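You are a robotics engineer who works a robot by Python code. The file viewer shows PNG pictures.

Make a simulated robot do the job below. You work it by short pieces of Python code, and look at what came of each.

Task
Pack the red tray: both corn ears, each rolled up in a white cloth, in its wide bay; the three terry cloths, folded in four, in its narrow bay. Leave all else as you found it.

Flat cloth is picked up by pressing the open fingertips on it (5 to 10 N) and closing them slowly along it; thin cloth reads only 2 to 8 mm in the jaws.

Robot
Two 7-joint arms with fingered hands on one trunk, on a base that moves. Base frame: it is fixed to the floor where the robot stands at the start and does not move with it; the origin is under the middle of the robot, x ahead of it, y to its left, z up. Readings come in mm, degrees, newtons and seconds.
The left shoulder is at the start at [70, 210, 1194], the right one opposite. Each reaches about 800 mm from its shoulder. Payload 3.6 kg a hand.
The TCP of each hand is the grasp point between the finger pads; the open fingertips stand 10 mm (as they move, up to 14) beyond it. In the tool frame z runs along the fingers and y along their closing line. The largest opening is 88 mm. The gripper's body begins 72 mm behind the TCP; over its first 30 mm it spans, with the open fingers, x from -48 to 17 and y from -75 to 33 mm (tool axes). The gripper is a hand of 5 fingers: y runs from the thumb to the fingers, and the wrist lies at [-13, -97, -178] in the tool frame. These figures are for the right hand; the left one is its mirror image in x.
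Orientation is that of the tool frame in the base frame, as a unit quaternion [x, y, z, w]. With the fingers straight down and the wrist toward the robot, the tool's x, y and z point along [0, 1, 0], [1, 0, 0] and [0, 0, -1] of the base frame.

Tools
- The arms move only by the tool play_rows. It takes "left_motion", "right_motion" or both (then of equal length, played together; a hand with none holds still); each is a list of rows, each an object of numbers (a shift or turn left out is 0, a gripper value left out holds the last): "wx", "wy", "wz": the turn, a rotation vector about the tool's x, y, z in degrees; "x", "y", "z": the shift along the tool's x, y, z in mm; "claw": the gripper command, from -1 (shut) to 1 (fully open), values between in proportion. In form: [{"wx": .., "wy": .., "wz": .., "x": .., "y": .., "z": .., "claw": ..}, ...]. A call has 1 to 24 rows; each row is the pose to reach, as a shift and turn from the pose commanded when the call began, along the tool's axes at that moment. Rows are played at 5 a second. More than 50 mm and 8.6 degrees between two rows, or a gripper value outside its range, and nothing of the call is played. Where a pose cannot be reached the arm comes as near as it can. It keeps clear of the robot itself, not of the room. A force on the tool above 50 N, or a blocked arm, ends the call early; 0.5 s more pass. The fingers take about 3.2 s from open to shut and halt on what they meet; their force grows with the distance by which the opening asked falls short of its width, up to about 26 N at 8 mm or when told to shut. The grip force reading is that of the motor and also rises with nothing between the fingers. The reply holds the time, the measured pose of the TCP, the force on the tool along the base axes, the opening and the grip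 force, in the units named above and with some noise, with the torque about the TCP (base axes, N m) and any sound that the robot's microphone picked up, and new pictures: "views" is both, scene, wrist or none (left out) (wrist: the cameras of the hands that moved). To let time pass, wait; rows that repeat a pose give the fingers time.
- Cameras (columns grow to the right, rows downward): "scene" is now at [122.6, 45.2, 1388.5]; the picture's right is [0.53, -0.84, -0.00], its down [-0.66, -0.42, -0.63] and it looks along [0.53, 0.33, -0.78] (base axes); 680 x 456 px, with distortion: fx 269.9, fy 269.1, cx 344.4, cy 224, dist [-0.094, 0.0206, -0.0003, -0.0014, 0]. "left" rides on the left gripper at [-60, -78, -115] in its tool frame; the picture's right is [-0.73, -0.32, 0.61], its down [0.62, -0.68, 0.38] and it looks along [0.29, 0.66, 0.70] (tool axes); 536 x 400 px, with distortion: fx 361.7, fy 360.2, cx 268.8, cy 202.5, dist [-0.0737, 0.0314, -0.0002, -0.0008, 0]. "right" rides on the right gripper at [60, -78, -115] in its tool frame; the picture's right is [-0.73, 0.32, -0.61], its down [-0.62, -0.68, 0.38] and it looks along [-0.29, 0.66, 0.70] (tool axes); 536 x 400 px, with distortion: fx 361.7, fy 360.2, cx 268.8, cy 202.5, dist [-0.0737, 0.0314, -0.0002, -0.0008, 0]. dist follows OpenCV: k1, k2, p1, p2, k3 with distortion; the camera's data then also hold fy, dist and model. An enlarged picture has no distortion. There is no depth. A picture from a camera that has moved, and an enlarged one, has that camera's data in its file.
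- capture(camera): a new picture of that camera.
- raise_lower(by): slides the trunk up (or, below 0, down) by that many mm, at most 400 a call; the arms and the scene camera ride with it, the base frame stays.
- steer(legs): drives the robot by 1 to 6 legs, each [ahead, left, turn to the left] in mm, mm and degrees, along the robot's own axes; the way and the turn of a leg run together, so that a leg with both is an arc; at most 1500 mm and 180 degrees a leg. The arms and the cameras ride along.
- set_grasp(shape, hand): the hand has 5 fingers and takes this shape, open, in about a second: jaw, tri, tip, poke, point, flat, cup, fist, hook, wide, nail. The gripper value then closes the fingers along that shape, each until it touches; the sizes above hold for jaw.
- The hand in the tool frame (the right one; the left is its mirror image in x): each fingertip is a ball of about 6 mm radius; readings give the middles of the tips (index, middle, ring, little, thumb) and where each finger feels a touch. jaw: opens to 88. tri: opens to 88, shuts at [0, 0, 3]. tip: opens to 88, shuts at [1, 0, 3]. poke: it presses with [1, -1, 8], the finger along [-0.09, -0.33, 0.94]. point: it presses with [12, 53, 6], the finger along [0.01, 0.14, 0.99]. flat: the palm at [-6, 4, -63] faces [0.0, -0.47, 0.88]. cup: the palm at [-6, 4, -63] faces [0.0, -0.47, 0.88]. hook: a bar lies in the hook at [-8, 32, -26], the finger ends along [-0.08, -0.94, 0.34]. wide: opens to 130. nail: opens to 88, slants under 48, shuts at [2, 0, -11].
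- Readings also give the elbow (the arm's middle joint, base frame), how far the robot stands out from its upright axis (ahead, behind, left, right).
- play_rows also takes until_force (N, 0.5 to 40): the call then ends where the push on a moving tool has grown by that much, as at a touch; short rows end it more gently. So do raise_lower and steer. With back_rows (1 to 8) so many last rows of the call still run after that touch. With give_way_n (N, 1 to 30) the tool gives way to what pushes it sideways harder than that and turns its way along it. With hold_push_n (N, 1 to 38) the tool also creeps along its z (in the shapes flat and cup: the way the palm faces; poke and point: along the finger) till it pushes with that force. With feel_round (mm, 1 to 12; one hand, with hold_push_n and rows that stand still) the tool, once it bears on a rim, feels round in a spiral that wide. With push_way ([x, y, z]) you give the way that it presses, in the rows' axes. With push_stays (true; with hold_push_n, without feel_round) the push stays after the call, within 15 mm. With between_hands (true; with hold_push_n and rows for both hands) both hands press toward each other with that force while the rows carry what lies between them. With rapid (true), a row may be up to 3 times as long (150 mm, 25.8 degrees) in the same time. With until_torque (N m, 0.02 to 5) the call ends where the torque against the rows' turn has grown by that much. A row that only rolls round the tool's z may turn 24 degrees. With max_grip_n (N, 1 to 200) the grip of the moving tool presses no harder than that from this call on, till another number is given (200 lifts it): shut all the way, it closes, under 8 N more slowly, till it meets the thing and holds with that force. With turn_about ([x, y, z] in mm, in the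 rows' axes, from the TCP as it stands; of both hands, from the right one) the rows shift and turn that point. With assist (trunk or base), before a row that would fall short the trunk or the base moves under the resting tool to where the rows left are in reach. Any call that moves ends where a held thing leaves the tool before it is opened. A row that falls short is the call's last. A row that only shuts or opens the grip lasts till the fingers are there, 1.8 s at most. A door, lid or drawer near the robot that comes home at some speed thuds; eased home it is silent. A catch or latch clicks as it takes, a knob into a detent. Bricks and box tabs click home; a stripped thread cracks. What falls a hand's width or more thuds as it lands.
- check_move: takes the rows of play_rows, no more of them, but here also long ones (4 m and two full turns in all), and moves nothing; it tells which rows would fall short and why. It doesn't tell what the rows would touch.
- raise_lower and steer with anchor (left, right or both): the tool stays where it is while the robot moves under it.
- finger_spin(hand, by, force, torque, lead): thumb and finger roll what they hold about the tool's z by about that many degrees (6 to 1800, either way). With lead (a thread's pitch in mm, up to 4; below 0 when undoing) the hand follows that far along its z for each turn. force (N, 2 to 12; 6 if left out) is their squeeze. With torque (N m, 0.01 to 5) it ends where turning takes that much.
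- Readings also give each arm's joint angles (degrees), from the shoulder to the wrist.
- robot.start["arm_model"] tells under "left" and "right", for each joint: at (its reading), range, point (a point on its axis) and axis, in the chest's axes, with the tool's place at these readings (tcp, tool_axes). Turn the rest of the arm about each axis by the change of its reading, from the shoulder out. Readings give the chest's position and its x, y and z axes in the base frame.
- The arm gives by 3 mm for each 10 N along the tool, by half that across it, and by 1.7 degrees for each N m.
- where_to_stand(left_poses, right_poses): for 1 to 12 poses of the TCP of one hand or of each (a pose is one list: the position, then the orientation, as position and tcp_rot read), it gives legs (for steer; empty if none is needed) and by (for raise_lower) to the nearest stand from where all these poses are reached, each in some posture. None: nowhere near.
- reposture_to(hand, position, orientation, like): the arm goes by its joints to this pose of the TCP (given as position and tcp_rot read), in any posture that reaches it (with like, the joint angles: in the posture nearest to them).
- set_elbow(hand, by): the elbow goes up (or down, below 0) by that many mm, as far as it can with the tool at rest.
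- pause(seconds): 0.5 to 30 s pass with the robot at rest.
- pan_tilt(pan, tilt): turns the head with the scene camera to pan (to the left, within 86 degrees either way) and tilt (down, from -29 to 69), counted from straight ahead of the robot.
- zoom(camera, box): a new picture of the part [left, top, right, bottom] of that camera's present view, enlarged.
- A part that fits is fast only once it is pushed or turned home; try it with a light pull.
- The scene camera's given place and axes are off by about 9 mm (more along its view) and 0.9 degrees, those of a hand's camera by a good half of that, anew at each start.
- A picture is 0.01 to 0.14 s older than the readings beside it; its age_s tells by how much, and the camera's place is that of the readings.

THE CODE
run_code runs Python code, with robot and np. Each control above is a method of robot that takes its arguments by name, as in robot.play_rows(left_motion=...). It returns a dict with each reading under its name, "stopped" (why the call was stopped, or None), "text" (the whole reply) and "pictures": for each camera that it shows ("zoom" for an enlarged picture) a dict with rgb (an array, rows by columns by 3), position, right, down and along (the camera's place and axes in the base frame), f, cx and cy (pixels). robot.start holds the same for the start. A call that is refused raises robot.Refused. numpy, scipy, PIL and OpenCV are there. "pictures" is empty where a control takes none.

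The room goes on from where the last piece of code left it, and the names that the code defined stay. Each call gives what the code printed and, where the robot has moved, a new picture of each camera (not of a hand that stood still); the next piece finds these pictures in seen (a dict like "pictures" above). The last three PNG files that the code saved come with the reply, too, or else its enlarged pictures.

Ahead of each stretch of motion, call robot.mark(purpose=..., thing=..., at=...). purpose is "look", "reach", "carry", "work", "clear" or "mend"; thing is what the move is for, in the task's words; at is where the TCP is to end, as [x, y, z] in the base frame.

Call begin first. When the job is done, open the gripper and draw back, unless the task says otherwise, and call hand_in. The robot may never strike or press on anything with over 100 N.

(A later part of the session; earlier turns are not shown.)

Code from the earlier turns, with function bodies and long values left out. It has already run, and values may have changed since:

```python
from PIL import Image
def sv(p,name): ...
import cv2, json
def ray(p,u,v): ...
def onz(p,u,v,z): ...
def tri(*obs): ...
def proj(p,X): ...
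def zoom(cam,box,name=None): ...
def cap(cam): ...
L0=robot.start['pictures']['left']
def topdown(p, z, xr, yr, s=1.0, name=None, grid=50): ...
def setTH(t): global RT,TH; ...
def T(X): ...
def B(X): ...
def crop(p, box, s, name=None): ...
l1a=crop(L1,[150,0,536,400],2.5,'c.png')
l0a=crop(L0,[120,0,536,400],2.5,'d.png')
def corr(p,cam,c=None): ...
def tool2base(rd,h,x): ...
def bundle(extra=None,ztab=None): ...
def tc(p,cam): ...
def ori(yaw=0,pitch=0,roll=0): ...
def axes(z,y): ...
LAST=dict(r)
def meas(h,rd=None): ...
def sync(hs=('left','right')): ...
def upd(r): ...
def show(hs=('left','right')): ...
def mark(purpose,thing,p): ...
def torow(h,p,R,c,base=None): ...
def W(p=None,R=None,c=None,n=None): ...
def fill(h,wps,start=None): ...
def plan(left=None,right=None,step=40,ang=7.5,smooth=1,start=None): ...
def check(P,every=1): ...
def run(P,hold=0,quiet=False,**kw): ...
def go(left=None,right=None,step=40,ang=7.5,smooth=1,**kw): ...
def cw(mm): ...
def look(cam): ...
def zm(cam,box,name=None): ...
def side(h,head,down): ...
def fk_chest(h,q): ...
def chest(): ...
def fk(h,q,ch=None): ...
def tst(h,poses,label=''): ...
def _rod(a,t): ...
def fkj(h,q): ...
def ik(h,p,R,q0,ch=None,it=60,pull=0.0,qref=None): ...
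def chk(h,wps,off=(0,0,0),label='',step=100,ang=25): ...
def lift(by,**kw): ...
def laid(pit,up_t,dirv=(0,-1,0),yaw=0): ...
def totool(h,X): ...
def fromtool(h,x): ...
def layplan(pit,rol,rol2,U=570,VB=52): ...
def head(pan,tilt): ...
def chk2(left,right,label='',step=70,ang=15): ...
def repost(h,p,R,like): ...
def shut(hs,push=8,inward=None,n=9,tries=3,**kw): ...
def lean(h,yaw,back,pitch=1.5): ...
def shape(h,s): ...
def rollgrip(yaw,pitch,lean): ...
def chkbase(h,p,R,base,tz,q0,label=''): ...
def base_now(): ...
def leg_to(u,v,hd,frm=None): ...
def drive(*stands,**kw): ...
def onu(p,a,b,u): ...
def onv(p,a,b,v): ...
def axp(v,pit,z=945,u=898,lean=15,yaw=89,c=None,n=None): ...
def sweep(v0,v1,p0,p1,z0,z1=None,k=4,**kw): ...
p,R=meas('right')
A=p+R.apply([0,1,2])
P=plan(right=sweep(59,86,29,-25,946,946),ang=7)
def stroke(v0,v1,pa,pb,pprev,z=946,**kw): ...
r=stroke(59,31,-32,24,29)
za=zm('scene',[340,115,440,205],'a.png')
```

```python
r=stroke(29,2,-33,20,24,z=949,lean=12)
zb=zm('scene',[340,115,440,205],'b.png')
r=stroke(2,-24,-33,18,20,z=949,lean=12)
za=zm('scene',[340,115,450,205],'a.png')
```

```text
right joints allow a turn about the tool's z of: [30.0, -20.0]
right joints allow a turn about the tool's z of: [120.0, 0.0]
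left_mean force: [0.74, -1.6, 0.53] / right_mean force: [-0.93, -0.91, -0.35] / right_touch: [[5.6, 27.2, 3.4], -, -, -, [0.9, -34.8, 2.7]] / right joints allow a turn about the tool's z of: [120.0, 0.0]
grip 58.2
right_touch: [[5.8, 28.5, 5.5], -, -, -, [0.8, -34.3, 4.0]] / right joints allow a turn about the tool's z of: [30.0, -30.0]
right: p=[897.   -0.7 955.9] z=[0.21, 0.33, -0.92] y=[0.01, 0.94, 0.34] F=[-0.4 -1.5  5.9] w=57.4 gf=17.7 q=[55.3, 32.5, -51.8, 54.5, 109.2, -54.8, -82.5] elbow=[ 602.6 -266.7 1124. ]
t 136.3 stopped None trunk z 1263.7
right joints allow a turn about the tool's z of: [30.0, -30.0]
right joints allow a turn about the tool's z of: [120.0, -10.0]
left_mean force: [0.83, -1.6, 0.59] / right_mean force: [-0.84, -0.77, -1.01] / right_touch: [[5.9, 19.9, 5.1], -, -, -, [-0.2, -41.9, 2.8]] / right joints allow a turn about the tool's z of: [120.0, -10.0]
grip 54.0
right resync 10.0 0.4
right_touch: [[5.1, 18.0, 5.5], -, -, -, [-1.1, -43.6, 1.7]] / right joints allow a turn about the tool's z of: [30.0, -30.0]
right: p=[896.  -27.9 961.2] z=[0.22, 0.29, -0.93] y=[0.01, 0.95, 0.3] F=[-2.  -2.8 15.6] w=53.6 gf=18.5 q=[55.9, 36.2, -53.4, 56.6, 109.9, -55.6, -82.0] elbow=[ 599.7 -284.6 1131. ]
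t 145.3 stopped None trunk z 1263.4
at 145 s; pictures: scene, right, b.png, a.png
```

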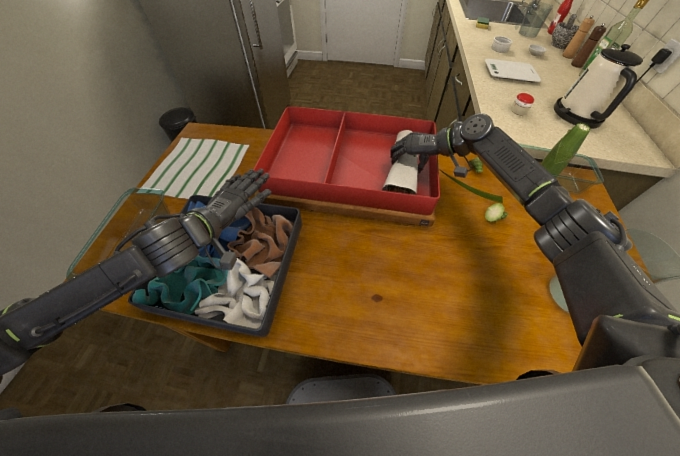

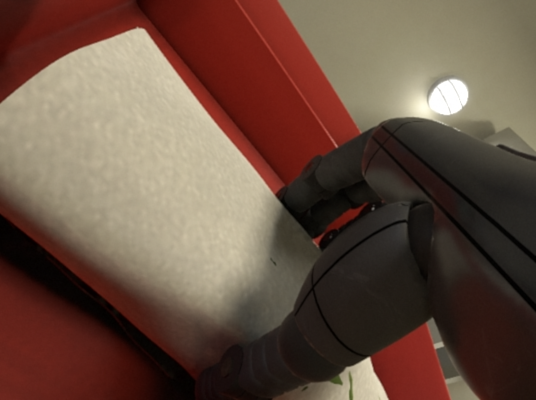

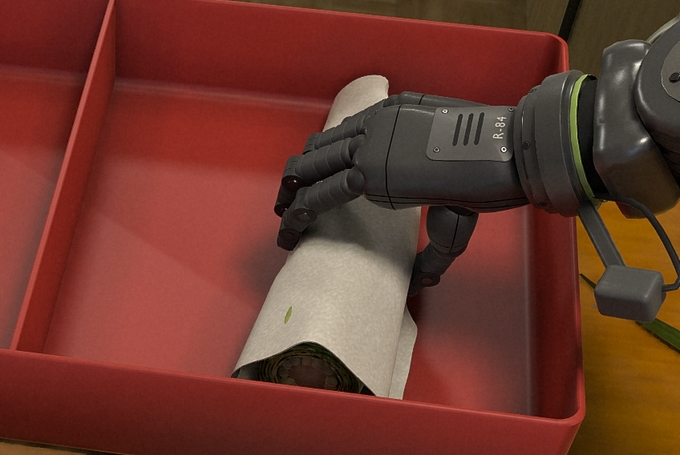

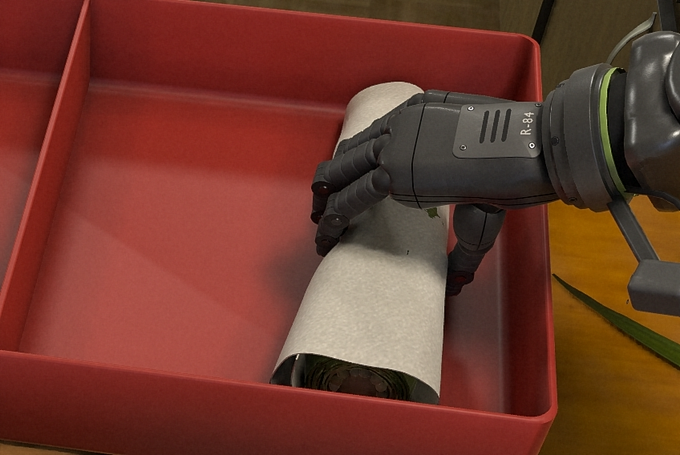

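```python
mark('clear','rolled ear',[760,-130,1080])
r=go(right=[axp(-35,14,957,lean=12,c=cw(80),n=2)],hold=3,quiet=True,max_grip_n=200)
P=plan(right=[axp(-38,12,1010,lean=12,n=3),W([830,-70,1060],rollgrip(80,10,10),1),W([720,-170,1070],ori(65,5))],step=40); check(P); r=run(P)
za=zm('scene',[350,115,460,210],'a.png')
```

```text
right resync 8.5 0.4
left_mean force: [0.75, -1.68, 0.82] / right_mean force: [0.42, -0.06, 0.32] / right joints allow a turn about the tool's z of: [30.0, -30.0]
rows 9 | every row is in reach
right fingertips at the last pose, as now bent (base frame): [[742.0, 72.0, 1070.0], [756.0, 73.0, 1071.0], [770.0, 71.0, 1074.0], [782.0, 65.0, 1088.0], [732.0, -17.0, 1064.0]]
right joints allow a turn about the tool's z of: [70.0, -50.0]
right: p=[ 720.3 -169.7 1069.8] z=[0.04, 0.08, -1.0] y=[0.42, 0.9, 0.08] F=[ 0.5 -0.  -0.5] w=86.8 gf=0.1 q=[53.2, 86.3, -56.6, 118.9, 102.2, -48.8, -24.3] elbow=[ 462.6 -468.7 1251. ]
t 149.4 stopped None trunk z 1264.5
at 149 s; pictures: scene, right, a.png
```

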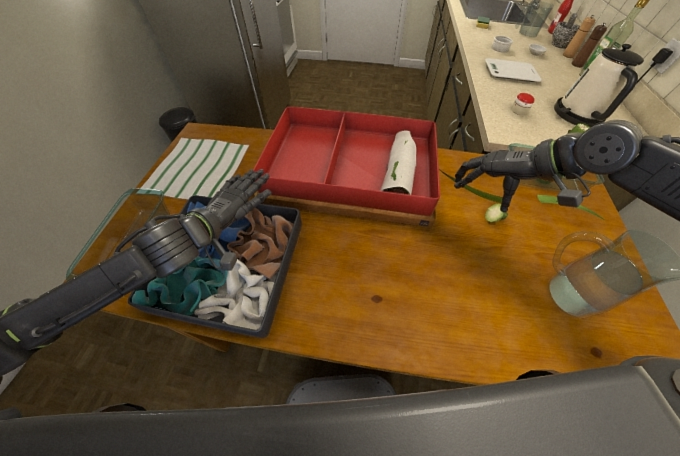

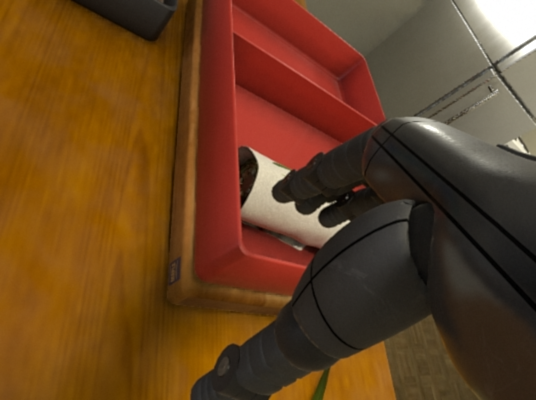

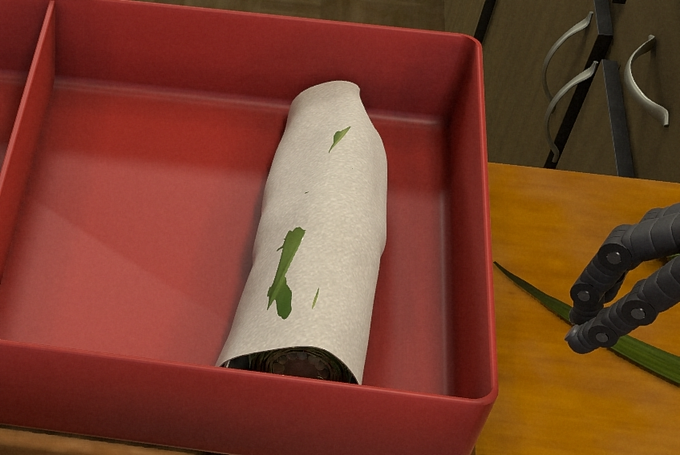

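```python
zb=zm('right',[215,125,365,275],'b.png')
zw=zm('scene',[180,235,300,345],'a.png')
zl=look('left'); sv(zl,'c.png')
```

```text
at 149 s; pictures: b.png, a.png, c.png
```

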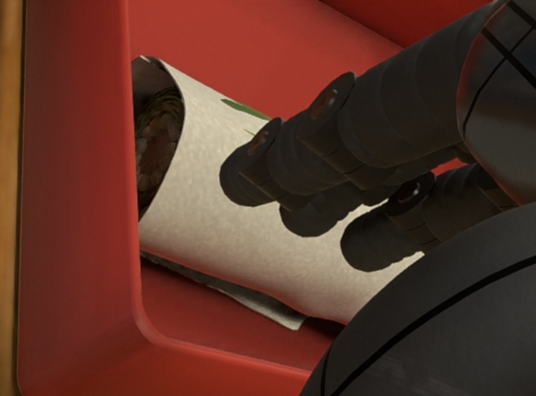

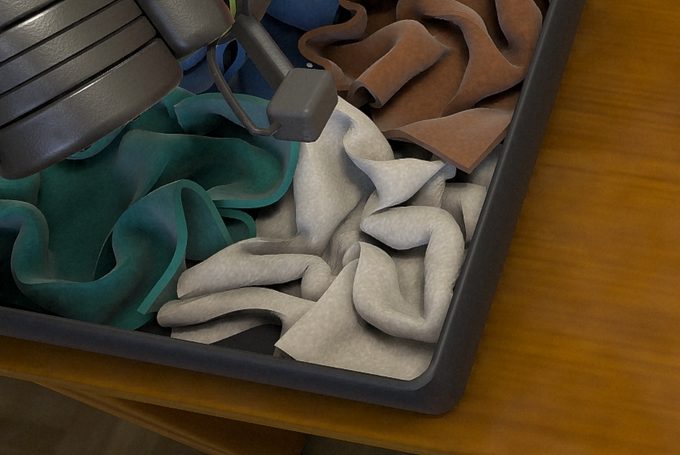

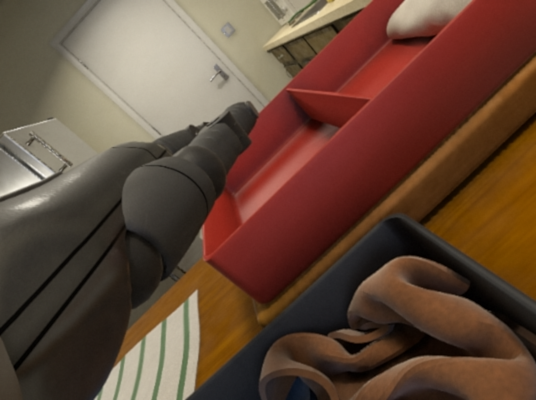

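```python
l0t=tc(l0a,'left'); l1t=tc(l1a,'left')
print('front corner',tri((zw,275,345),(l0t,885,922)))
print('tip',tri((zw,455,168),(l0t,712,585)))
print('left corner',tri((zw,172,337),(l1t,858,853)))
print('fold',tri((zw,345,258),(l0t,768,750)))
z1=zm('scene',[222,265,278,325],'a.png'); z2=zm('scene',[195,280,255,330],'b.png')
crop(tc(L0,'left'),[380,210,536,400],5,'c.png');
```

```text
front corner (array([435.1, 291.8, 906.7]), [0.5, 0.5])
tip (array([546.7, 239.5, 902. ]), [3.1, 3.1])
left corner (array([434.1, 365.9, 870.1]), [0.0, 0.0])
fold (array([486.1, 273.6, 914. ]), [5.0, 5.0])
at 149 s; pictures: a.png, b.png, c.png
```

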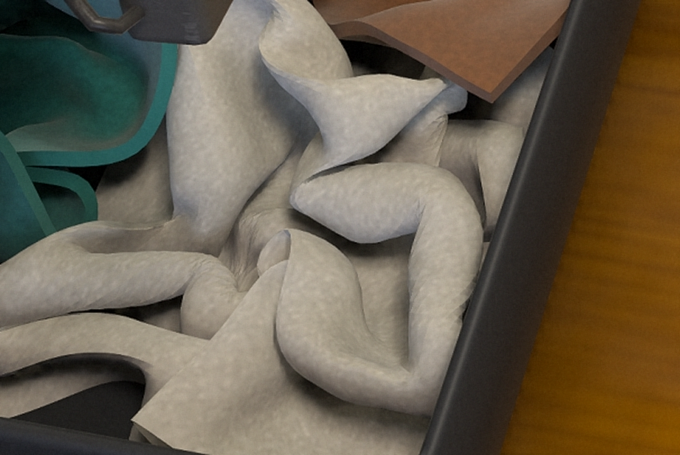

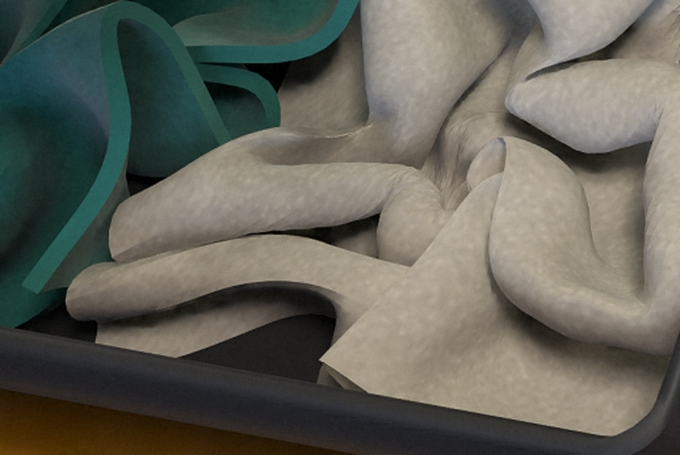

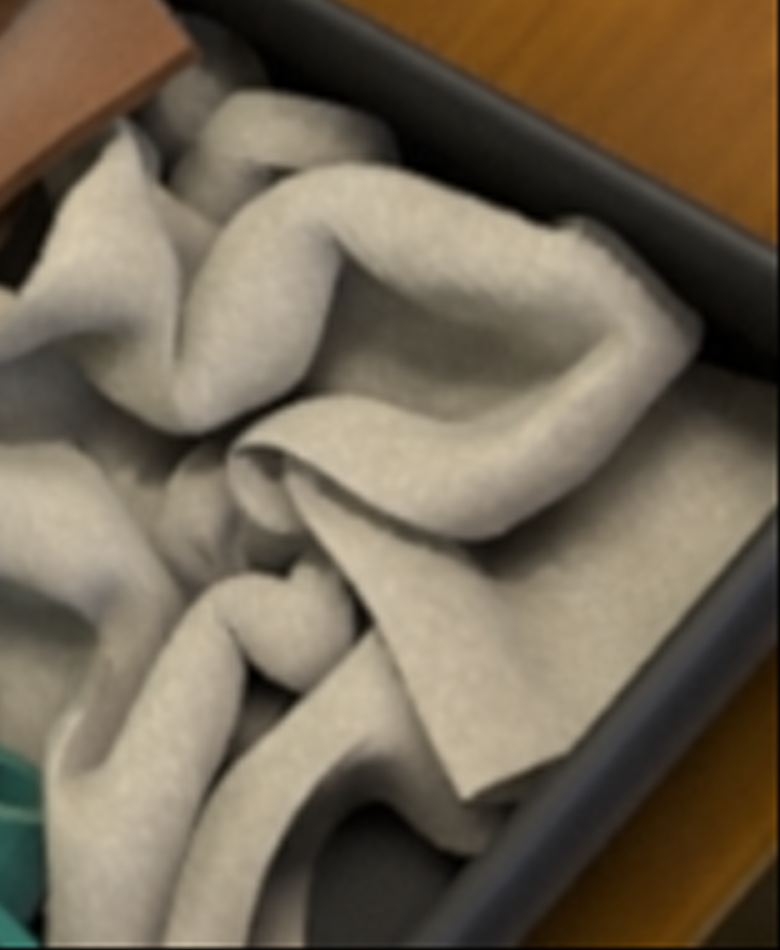

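```python
print(tri((z1,335,360),(crop(tc(L0,'left'),[380,210,536,400],5),450,470)), tri((z1,300,262),(crop(tc(L0,'left'),[380,210,536,400],5),290,435)))
mark('reach','second white cloth in the bin',[474,264,909])
lift(80)
r=drive((85,-15,0)); shape('left','tip'); sync(); show()
```

```text
(array([469. , 254.6, 881.6]), [3.6, 3.6]) (array([487.4, 266.8, 902.7]), [2.3, 2.3])
base [ 80.8 -21.6   0.2] None
[]
left tip [[-0.1, 49.8, 0.6], [8.0, -3.4, -36.0], [20.7, -6.9, -42.6], [31.0, -6.1, -46.0], [-9.3, -43.9, 4.0]] 77.6
left: p=[ 559.7  144.5 1079.3] z=[0.39, -0.18, -0.9] y=[0.82, -0.37, 0.43] F=[-0.6 -1.7  0.3] w=77.6 gf=0.1 q=[24.3, 62.3, -47.7, 130.8, 13.7, -42.9, 52.0] elbow=[ 232.9  454.3 1204. ]
right: p=[ 523.5 -308.8 1150.2] z=[0.06, 0.06, -1.0] y=[0.64, 0.77, 0.08] F=[ 0.2 -0.8 -0.3] w=86.8 gf=0.0 q=[57.3, 86.5, -60.6, 118.9, 102.7, -48.8, -24.5] elbow=[ 198.  -532.3 1332. ]
t 154.0 stopped None trunk z 1343.4
at 154 s; pictures: scene, right, left
```

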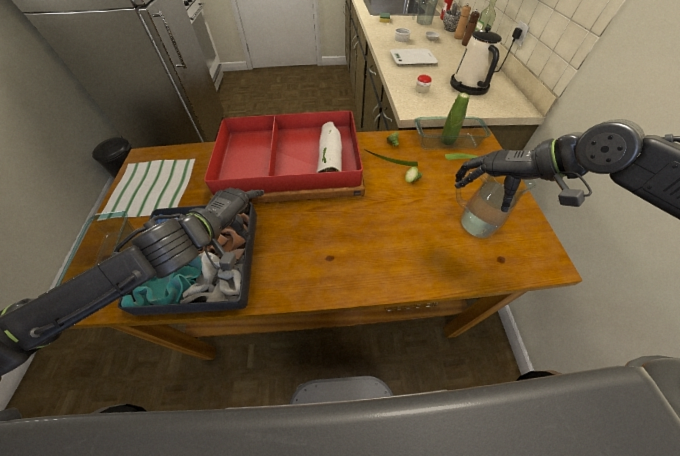

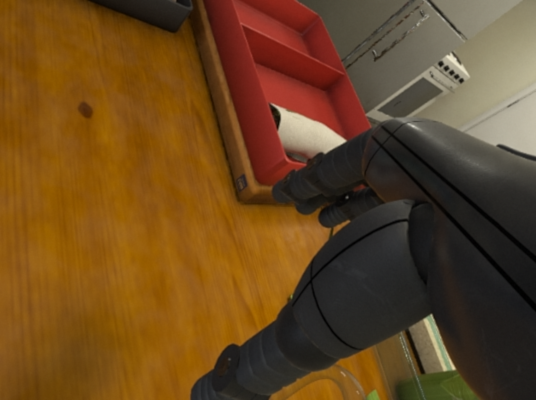

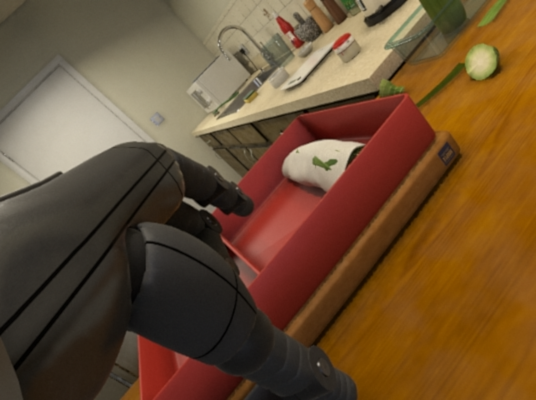

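```python
P=plan(left=[W([490,255,1010],ori(-55,5),cw(55)),W([476,264,965],ori(-60),cw(48))],step=35); check(P); r=run(P)
print(LAST['left_fingertips'])
zl=zm('left',[200,180,536,400],'a.png')
```

```text
rows 7 | every row is in reach
left fingertips at the last pose, as now bent (base frame): [[424.0, 346.0, 962.0], [391.0, 388.0, 1003.0], [399.0, 400.0, 1011.0], [405.0, 408.0, 1016.0], [353.0, 416.0, 963.0]]
left joints allow a turn about the tool's z of: [170.0, -10.0]
left: p=[476.2 264.4 964.2] z=[0.0, -0.0, -1.0] y=[0.5, -0.87, 0.0] F=[-0.2 -0.  -0.2] w=49.3 gf=0.2 q=[38.6, 77.8, -71.3, 111.2, 94.2, -32.7, -41.9] elbow=[ 212.8  486.8 1278. ]
t 158.4 stopped None trunk z 1343.4
[[-0.9, 30.2, 3.9], [6.9, -2.8, -39.0], [20.5, -6.5, -46.0], [30.7, -7.3, -51.6], [0.7, -30.3, 2.8]]
at 158 s; pictures: scene, left, a.png
```

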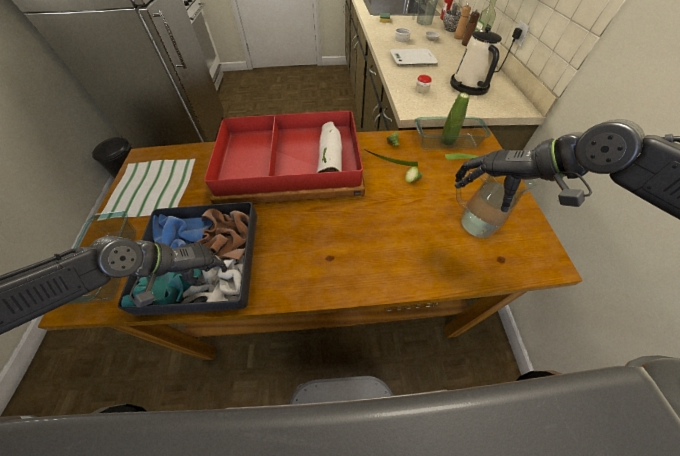

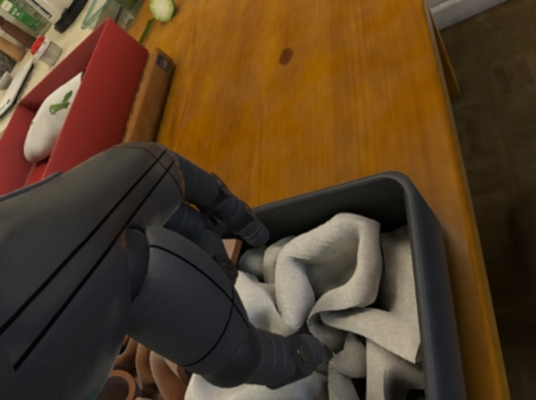

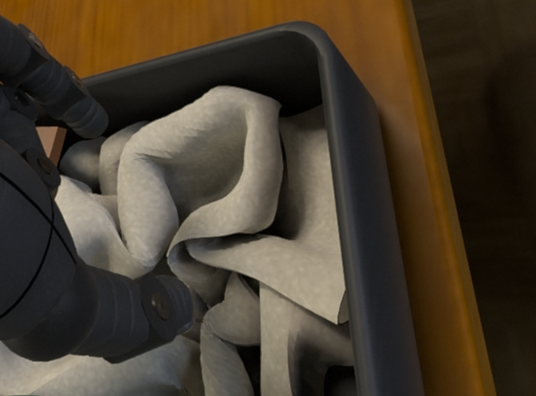

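```python
cc=crop(tc(L0,'left'),[380,210,536,400],5)
print('pseudo corner',tri((zl,337,324),(z1,132,419),(cc,467,800)))
print('edge loop',tri((zl,168,250),(z1,290,230),(cc,230,452)))
print('inner edge',tri((zl,186,243),(z1,283,262),(cc,287,465)))
print('ridge bend',tri((zl,262,222),(z1,300,365),(cc,480,535)))
print('ridge corner',tri((zl,279,104),(z1,425,410),(cc,700,335)))
print('knob',tri((zl,138,275),(z1,296,195),(cc,185,425)))
z3=zm('left',[290,270,440,390],'a.png')
```

```text
pseudo corner (array([435.1, 291.9, 908.2]), [0.8, 0.8, 0.8])
edge loop (array([493.1, 272.3, 907.5]), [2.1, 1.7, 3.4])
inner edge (array([484. , 269.2, 909.7]), [1.2, 1.9, 2.1])
ridge bend (array([460.7, 259.3, 894.6]), [2.0, 1.7, 1.3])
ridge corner (array([453.4, 216.5, 899.5]), [1.1, 0.7, 1.6])
knob (array([504.9, 277. , 903.9]), [3.4, 2.6, 1.2])
at 158 s; pictures: a.png
```

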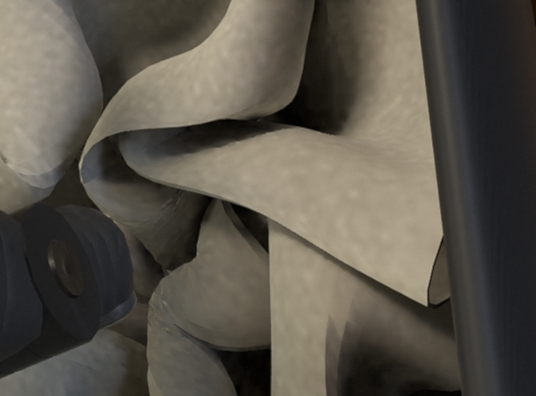

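```python
print('wall top inner',[onz(zl,u,v,928) for u,v in ((322,60),(340,250),(355,390))],'outer',[onz(zl,u,v,928) for u,v in ((345,100),(385,390))])
Rw=ori(-90,20); zw_=Rw.as_matrix()[:,2]; GW=np.array([446,283,902.])
mark('reach','second white cloth, by its corner',GW)
P=plan(left=[W(GW-zw_*45+[3,0,0],Rw,cw(42))],step=25); check(P); r=run(P,quiet=True)
r=go(left=[W(GW)],step=10,until_force=4)
z3=zm('left',[220,220,420,370],'a.png')
```

```text
wall top inner [array([427.4, 217.9, 928. ]), array([427.4, 274.3, 928. ]), array([427. , 306.6, 928. ])] outer [array([422. , 232.3, 928. ]), array([420.3, 305.8, 928. ])]
rows 5 | every row is in reach
left fingertips at the last pose, as now bent (base frame): [[361.0, 378.0, 950.0], [356.0, 424.0, 979.0], [368.0, 433.0, 984.0], [377.0, 439.0, 990.0], [346.0, 434.0, 930.0]]
left joints allow a turn about the tool's z of: [90.0, -70.0]
left joints allow a turn about the tool's z of: [90.0, -80.0]
left: p=[446.2 282.2 900.4] z=[0.0, -0.35, -0.94] y=[0.0, -0.94, 0.35] F=[-1.5 -0.8  0.2] w=41.4 gf=0.1 q=[26.9, 65.7, -64.3, 79.1, 140.1, -61.1, -117.2] elbow=[ 227.7  461.9 1216. ]
t 162.8 stopped None trunk z 1343.9
at 163 s; pictures: scene, left, a.png
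```

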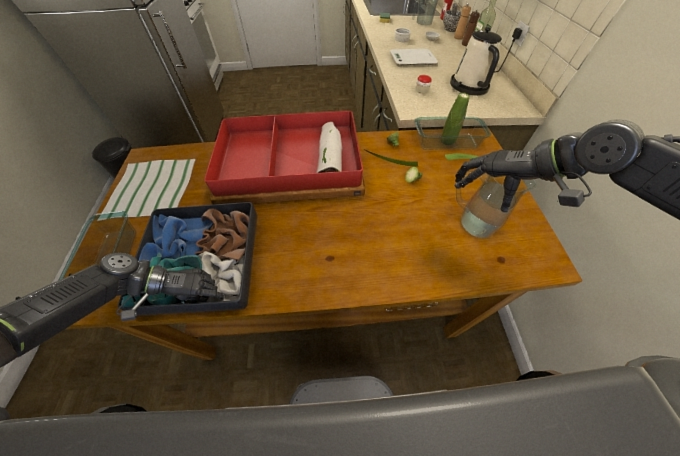

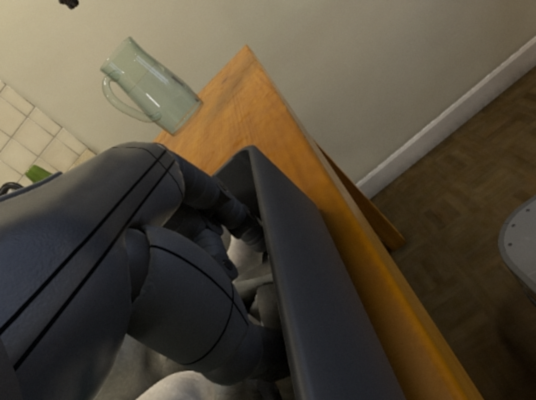

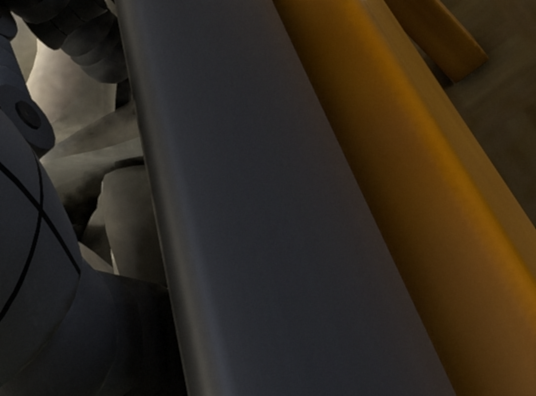

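```python
r=shut(['left'],0,n=7,max_grip_n=200)
mark('carry','second white cloth out of the bin',[560,100,1220])
r=go(left=[W(GW-zw_*35+[5,0,0],n=3),W([470,285,1040],ori(-70,25))],step=25)
za=zm('scene',[130,180,310,330],'a.png')
```

```text
shut: None [('left', 0.0, 25.7)]
left: p=[446.1 282.4 900.4] z=[0.0, -0.35, -0.94] y=[0.0, -0.94, 0.35] F=[-1.5 -0.5  0.3] w=0.0 gf=25.7 q=[26.9, 65.7, -64.3, 79.1, 140.1, -61.1, -117.2] elbow=[ 227.7  461.9 1216. ]
t 166.4 stopped None trunk z 1343.9
left joints allow a turn about the tool's z of: [120.0, -10.0]
left: p=[ 469.8  284.9 1038.5] z=[0.14, -0.4, -0.91] y=[0.31, -0.85, 0.43] F=[-1.6 -1.3  0. ] w=0.0 gf=26.1 q=[23.1, 86.6, -55.6, 104.0, 158.0, -43.9, -106.1] elbow=[ 180.6  497.8 1312. ]
t 168.6 stopped None trunk z 1343.8
at 169 s; pictures: scene, left, a.png
```

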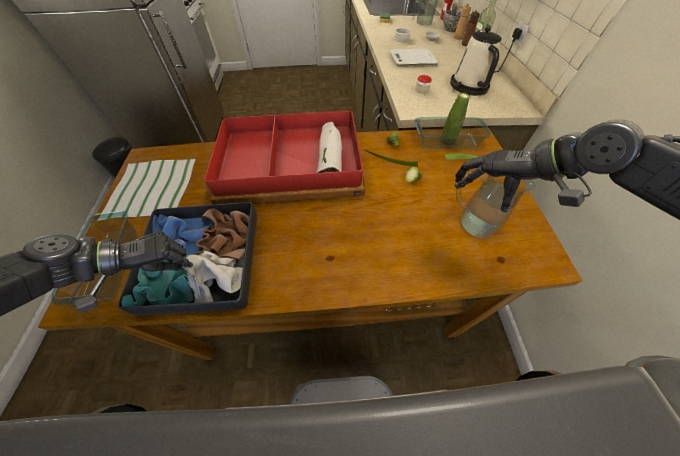

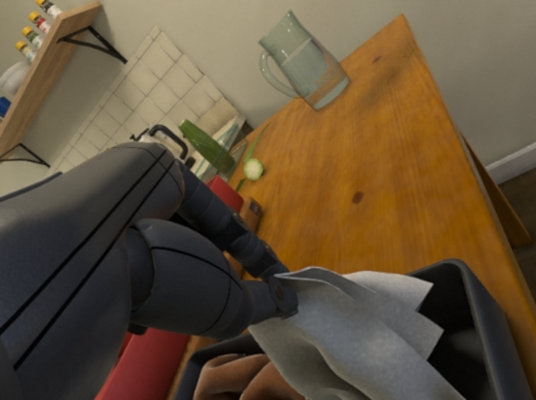

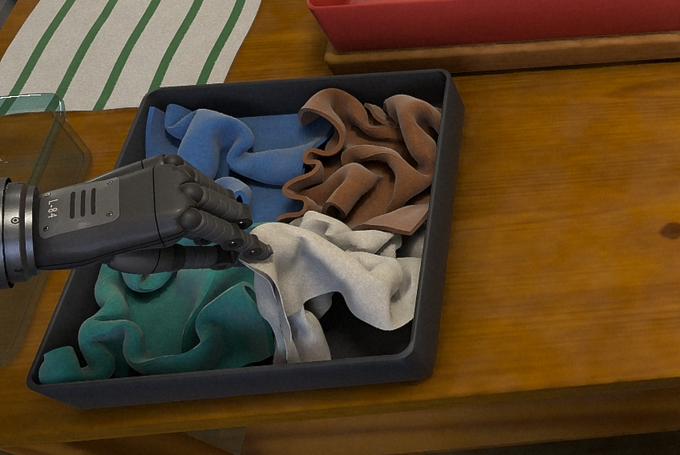

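```python
P=plan(left=[W([540,270,1160],ori(-55,40)),W([570,200,1225],ori(-55,50)),W([590,20,1225],ori(-60,50))],step=35); check(P); r=run(P)
za=zm('scene',[200,60,440,320],'a.png')
```

```text
rows 13 | every row is in reach
left fingertips at the last pose, as now bent (base frame): [[566.0, 172.0, 1225.0], [540.0, 209.0, 1254.0], [546.0, 223.0, 1257.0], [550.0, 232.0, 1259.0], [562.0, 179.0, 1217.0]]
left joints allow a turn about the tool's z of: [0.0, 0.0]
left: p=[ 590.    19.1 1224.4] z=[0.38, -0.67, -0.64] y=[0.32, -0.55, 0.77] F=[-1.8 -2.2  1. ] w=0.0 gf=25.9 q=[58.3, 55.4, -67.2, 118.1, 86.8, -7.6, -14.1] elbow=[ 321.8  430.7 1251. ]
t 172.9 stopped None trunk z 1344.2
at 173 s; pictures: scene, left, a.png
```

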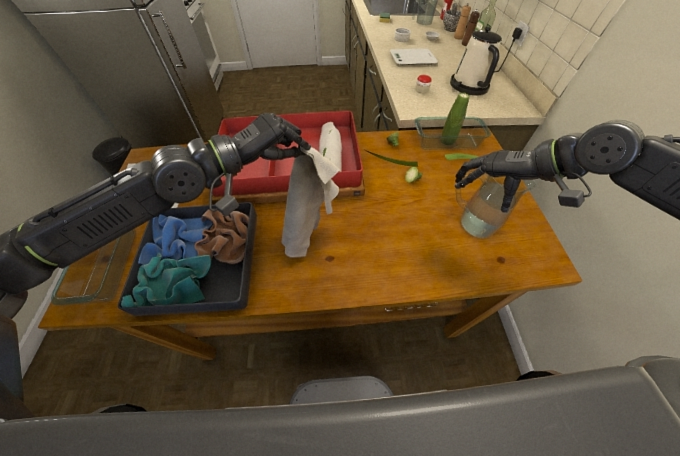

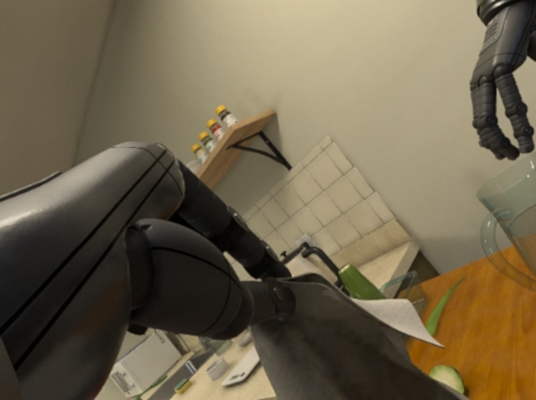

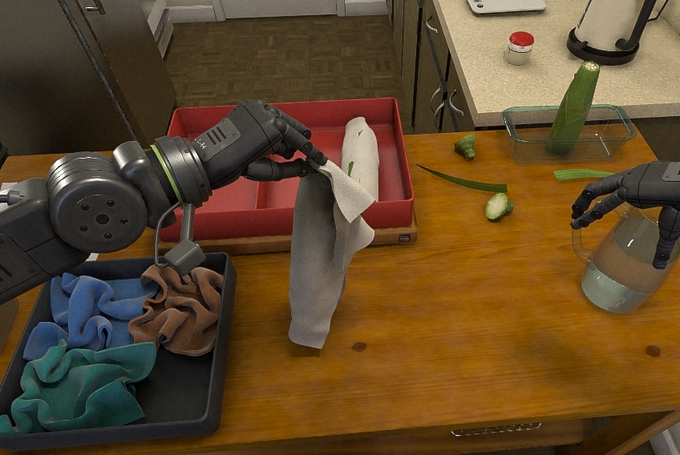

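```python
za=zm('scene',[250,125,380,270],'a.png'); zr_=look('right'); sv(zr_,'b.png'); zl=zm('left',[240,230,500,400],'c.png')
```

```text
at 177 s; pictures: a.png, b.png, c.png
```

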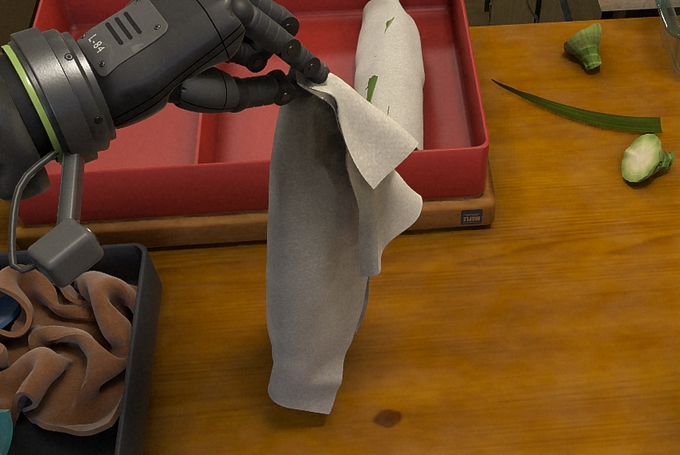

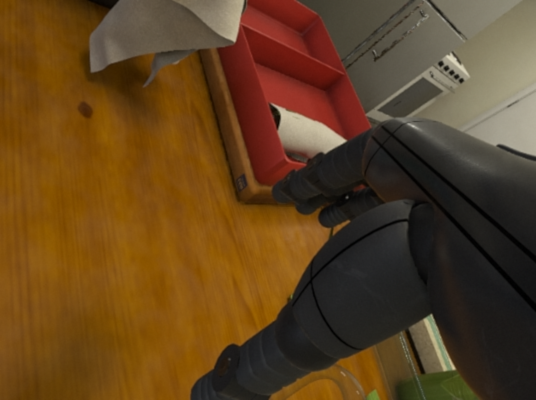

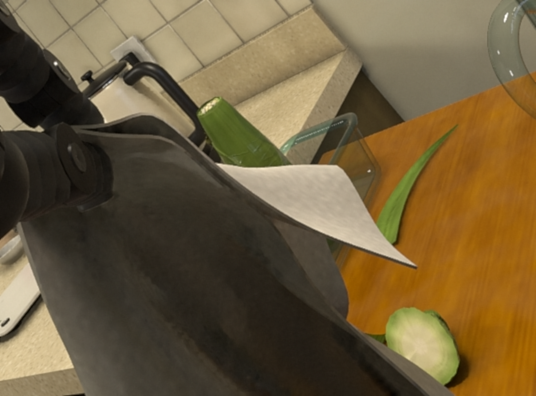

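```python
A_,e=tri((za,374,189),(zl,416,267)); print(A_,e)
F_,e=tri((za,417,146),(zl,340,167)); print(F_,e)
print('pinch',fromtool('left',[0,0,3]),proj(za,fromtool('left',[0,0,3])),proj(zl,fromtool('left',[0,0,3])))
# points along the near edge: intersect scene rays with the plane of left-camera edge
def edge3(p1,pts1,p2,pts2):
    out=[]; pts2=np.array(pts2,float); dense=np.concatenate([np.linspace(a,b,30) for a,b in zip(pts2[:-1],pts2[1:])])
    for a in pts1:
        c=[tri((p1,*a),(p2,*b)) for b in dense]; X,e=min(c,key=lambda t:t[1][0]); out.append((X.round(1),e[0]))
    return out
print(edge3(za,[(358,168),(345,138),(335,110)],zl,[(416,267),(330,237),(270,205),(220,168),(170,125)]))
print('bottom',tri((za,330,413),(zr_,92,71)),tri((za,377,275),(zr_,236,42)))
```

```text
[ 565.7  -12.7 1153.8] [0.6, 0.6]
[ 587.3  -40.9 1166.9] [0.1, 0.1]
pinch [ 591.1   17.1 1222.5] [[313.1  74. ]] [[ 74.7 136.7]]
[(array([ 568.7,   -4.1, 1168.6]), 0.1), (array([ 574.4,    2.1, 1188.4]), 0.0), (array([ 576.3,    6.1, 1208.3]), 0.1)]
bottom (array([556.2,  41.5, 888.5]), [4.1, 4.1]) (array([ 630.4,  -15.6, 1036.3]), [35.1, 35.1])
at 177 s; pictures: none, as the robot has not moved
```

```python
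zr2=zm('right',[70,0,270,110],'a.png')
Pp=fromtool('left',[0,0,3])
for px in ((236,42),(145,87),(247,2)):
    o,d=ray(zr_,*px); print(px)
    for v in (-60,-30,0,30,60): X=onv(zr_,*px,v); print('  ',X,np.linalg.norm(X-Pp).round(),proj(za,X)[0])
```

```text
(236, 42)
   [ 630.4  -60.  1080.6] 166.0 [441.  188.7]
   [ 652.5  -30.  1061.5] 179.0 [399.8 186.5]
   [ 674.7    0.  1042.5] 199.0 [362.  184.4]
   [ 696.8   30.  1023.4] 226.0 [327.2 182.5]
   [ 718.9   60.  1004.4] 256.0 [294.9 180.7]
(145, 87)
   [577.5 -60.  988. ] 247.0 [444.6 318.1]
   [593.9 -30.  958.9] 268.0 [406.8 323.4]
   [610.3   0.  929.8] 294.0 [372.2 328.3]
   [626.7  30.  900.7] 324.0 [340.7 332.7]
   [643.   60.  871.5] 357.0 [311.6 336.8]
(247, 2)
   [ 612.7  -60.  1121.5] 129.0 [443.5 166.6]
   [ 632.9  -30.  1106.9] 132.0 [399.2 162.7]
   [ 653.1    0.  1092.3] 145.0 [358.  159.1]
   [ 673.3   30.  1077.7] 167.0 [319.8 155.7]
   [ 693.5   60.  1063.1] 194.0 [284.1 152.5]
at 177 s; pictures: a.png
```

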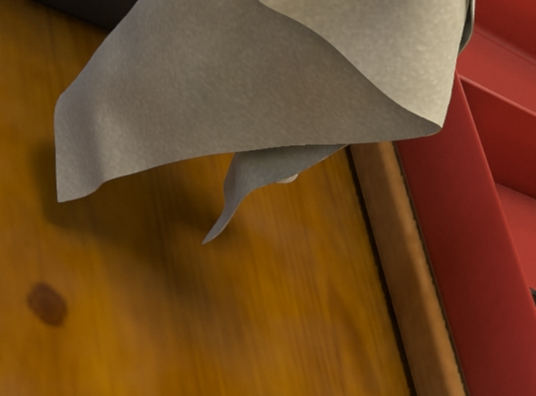

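```python
mark('carry','lay the second white cloth out on the table',[580,150,915])
P=plan(left=[W([590,-110,1225],ori(-62,48)),W([590,-125,1200]),W([585,-20,1085],ori(-62,35)),W([580,150,925],ori(-65,10))],step=32); check(P); r=run(P)
za=zm('scene',[240,180,440,310],'a.png')
```

```text
rows 18 | every row is in reach
left fingertips at the last pose, as now bent (base frame): [[520.0, 295.0, 921.0], [518.0, 311.0, 972.0], [526.0, 323.0, 978.0], [533.0, 330.0, 982.0], [517.0, 305.0, 920.0]]
left joints allow a turn about the tool's z of: [140.0, -10.0]
left: p=[580.5 149.1 924.3] z=[0.07, -0.16, -0.98] y=[0.42, -0.89, 0.17] F=[-0.8 -0.9  0. ] w=0.0 gf=2.9 q=[51.2, 51.5, -82.8, 87.8, 107.1, -28.4, -55.6] elbow=[ 317.5  415.2 1212. ]
t 181.6 stopped None trunk z 1342.8
at 182 s; pictures: scene, left, a.png
```

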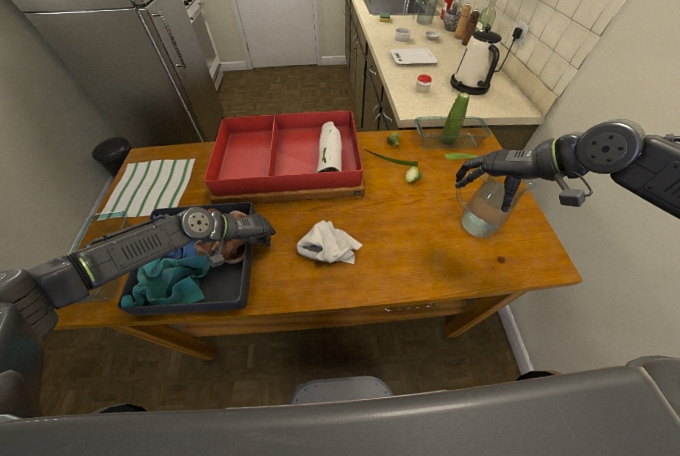

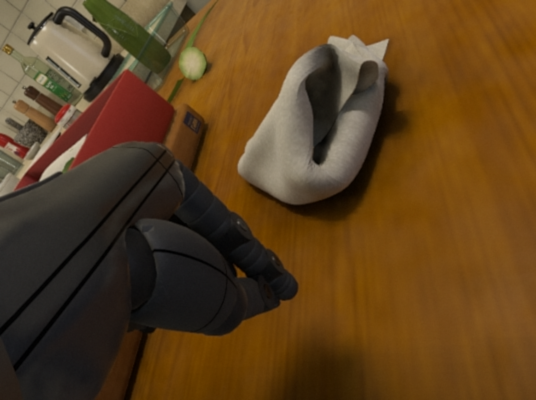

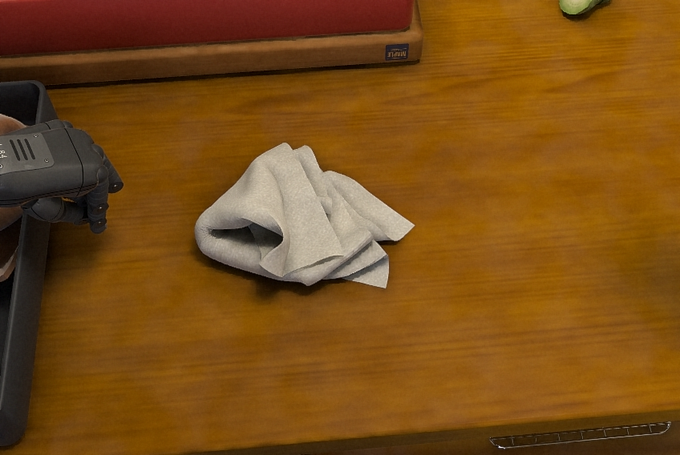

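```python
print(LAST['left_fingertips'])
za=zm('scene',[290,212,372,272],'a.png'); zr2=zm('right',[0,40,200,190],'b.png'); zl=zm('left',[230,20,430,215],'c.png')
```

```text
[[-3.2, -4.1, 1.1], [7.5, -3.4, -44.3], [21.3, -6.1, -51.6], [29.7, -6.4, -55.6], [5.8, 0.0, 0.7]]
at 185 s; pictures: a.png, b.png, c.png
```

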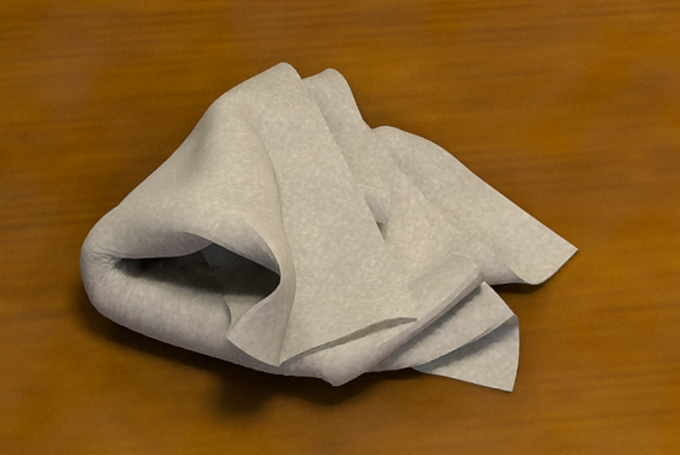

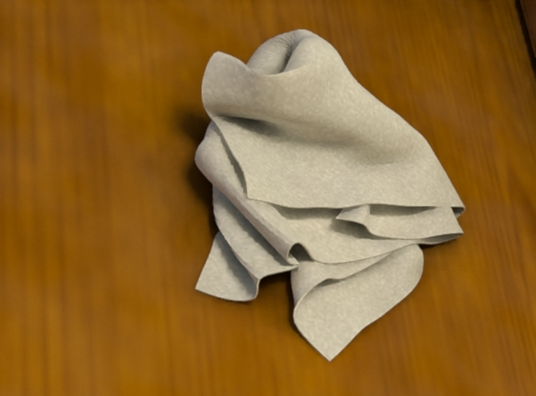

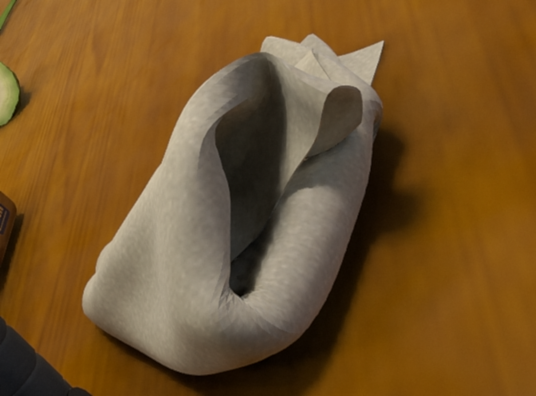

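```python
print('K1',tri((za,577,250),(zr2,330,361)),'K2',tri((za,513,391),(zr2,195,289),(zl,384,40)),'A',tri((za,415,320),(zr2,247,201)))
print('curl K1',tri((za,532,285),(zr2,294,320)),'curl K2',tri((za,519,318),(zr2,254,299)),'pleat',tri((za,484,283),(zr2,297,265)))
topdown(za,872,(520,700),(-130,110),4,'a.png',20);
```

```text
K1 (array([ 590.1, -102.1,  870.8]), [1.7, 1.7]) K2 (array([533.4, -72.4, 870.2]), [1.6, 1.3, 0.5]) A (array([549. , -38.9, 899.1]), [1.3, 1.3])
curl K1 (array([574.1, -83.6, 874.1]), [1.4, 1.4]) curl K2 (array([556.7, -77.4, 878.6]), [0.1, 0.1]) pleat (array([569.4, -64.6, 890.7]), [3.5, 3.5])
at 185 s; pictures: a.png
```

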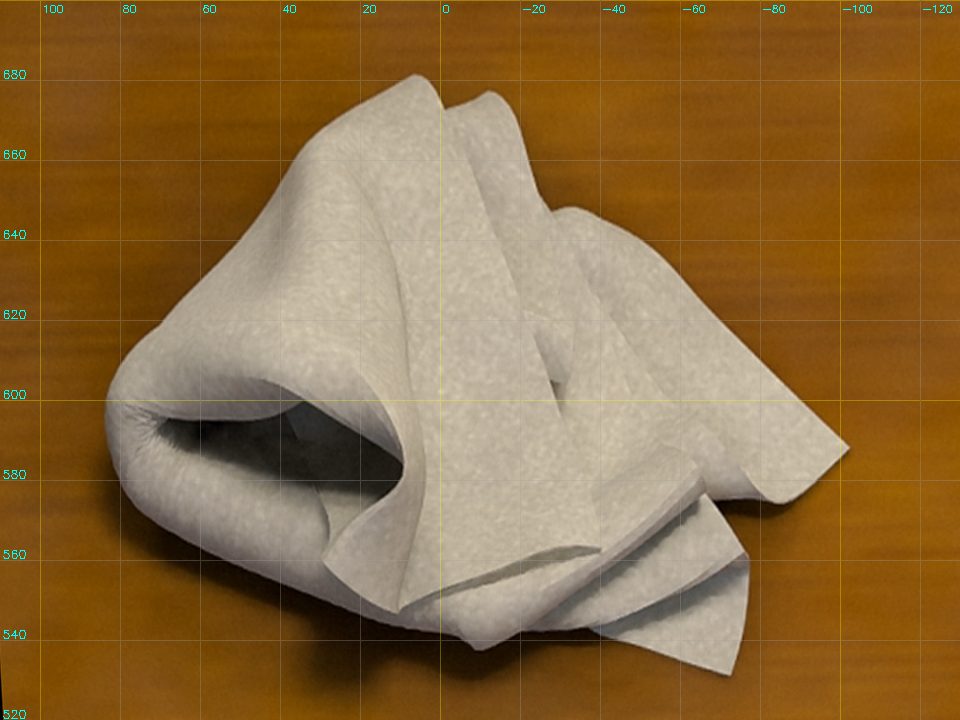

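```python
mark('mend','second white cloth, by its free corner',[601,-73,880])
shape('left','tri'); shape('right','tri'); sync()
K=np.array([601,-73,880.])
P=plan(right=[W([570,-150,980],ori(45,2),cw(40)),W(K+[0,0,28],ori(42,1.5),cw(26))],step=40); check(P); r=run(P,hold=1)
print(LAST['right_fingertips'])
zr2=zm('right',[140,190,400,385],'a.png')
```

```text
left tri [[-9.2, 50.3, 1.4], [7.6, 44.8, 3.9], [21.1, -7.1, -47.9], [30.5, -8.0, -51.8], [2.4, -48.4, 0.6]] 78.2
right tri [[7.0, 49.2, 2.1], [-7.0, 50.0, 3.0], [-20.6, -6.9, -40.4], [-31.3, -8.3, -46.9], [-0.1, -49.8, 1.2]] 86.3
rows 9 | every row is in reach
right fingertips at the last pose, as now bent (base frame): [[619.0, 136.0, 907.0], [631.0, 129.0, 906.0], [612.0, 73.0, 949.0], [620.0, 67.0, 957.0], [572.0, 49.0, 905.0]]
right joints allow a turn about the tool's z of: [60.0, -90.0]
right: p=[600.7 -72.1 907.6] z=[0.02, 0.02, -1.0] y=[0.74, 0.67, 0.03] F=[ 0.8 -0.4 -1.1] w=26.2 gf=0.1 q=[44.2, 32.6, -73.4, 89.4, 40.6, -42.3, 18.8] elbow=[ 349.2 -368.7 1153. ]
t 190.8 stopped None trunk z 1343.4
[[6.4, 18.9, 3.5], [-8.1, 19.4, 3.2], [-20.6, -6.3, -46.1], [-31.4, -6.6, -51.9], [0.0, -19.3, 2.9]]
at 191 s; pictures: scene, right, left, a.png
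```

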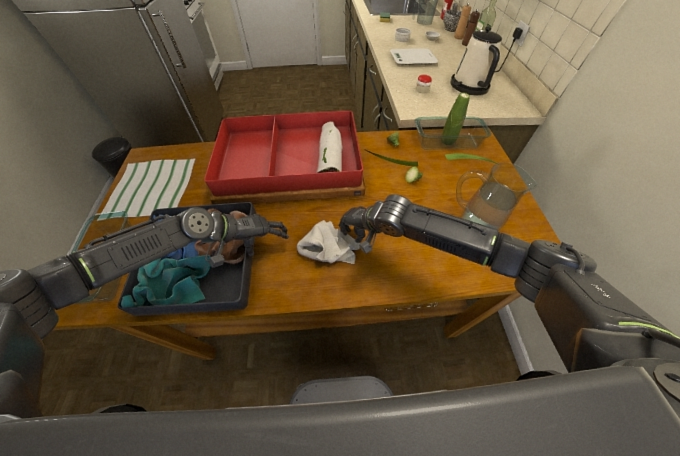

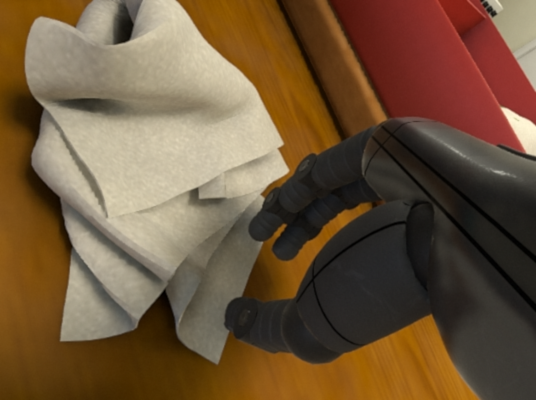

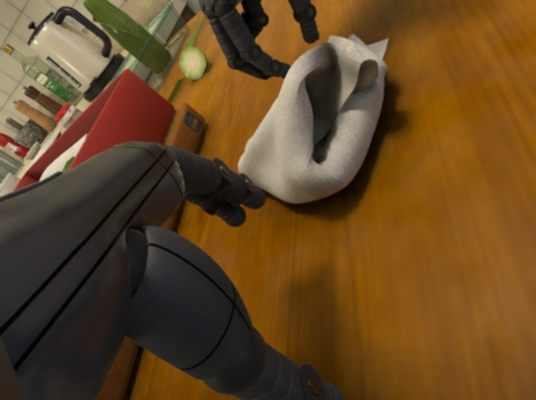

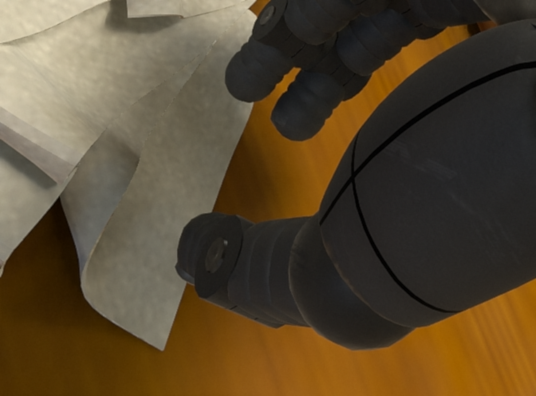

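```python
def tipsat(h,p,R,op,shape_='tri'):
    sx=1 if h=='right' else -1; y=op/2+6.2
    return np.array(p)+R.apply([[6.4*sx,y,3.3],[-8*sx,y,3.3],[0,-y,3]])
def overlay(pic,pts,name,r=6,z=None,col=(255,0,255)):
    im=pic['rgb'].copy()
    for X in pts:
        X=np.array(X,float)
        if z is not None: X[2]=z
        c=np.array([X+[r*np.cos(a),r*np.sin(a),0] for a in np.linspace(0,6.28,20)])
        cv2.polylines(im,[proj(pic,c).round().astype(np.int32)],True,col,1)
    Image.fromarray(im).save(name)
print(onz(zr2,163,350,871))
overlay(zr2,tipsat('right',K,ori(42,1.5),26),'a.png',z=872)
```

```text
[ 591.6 -101.9  871. ]
at 191 s; pictures: a.png
```

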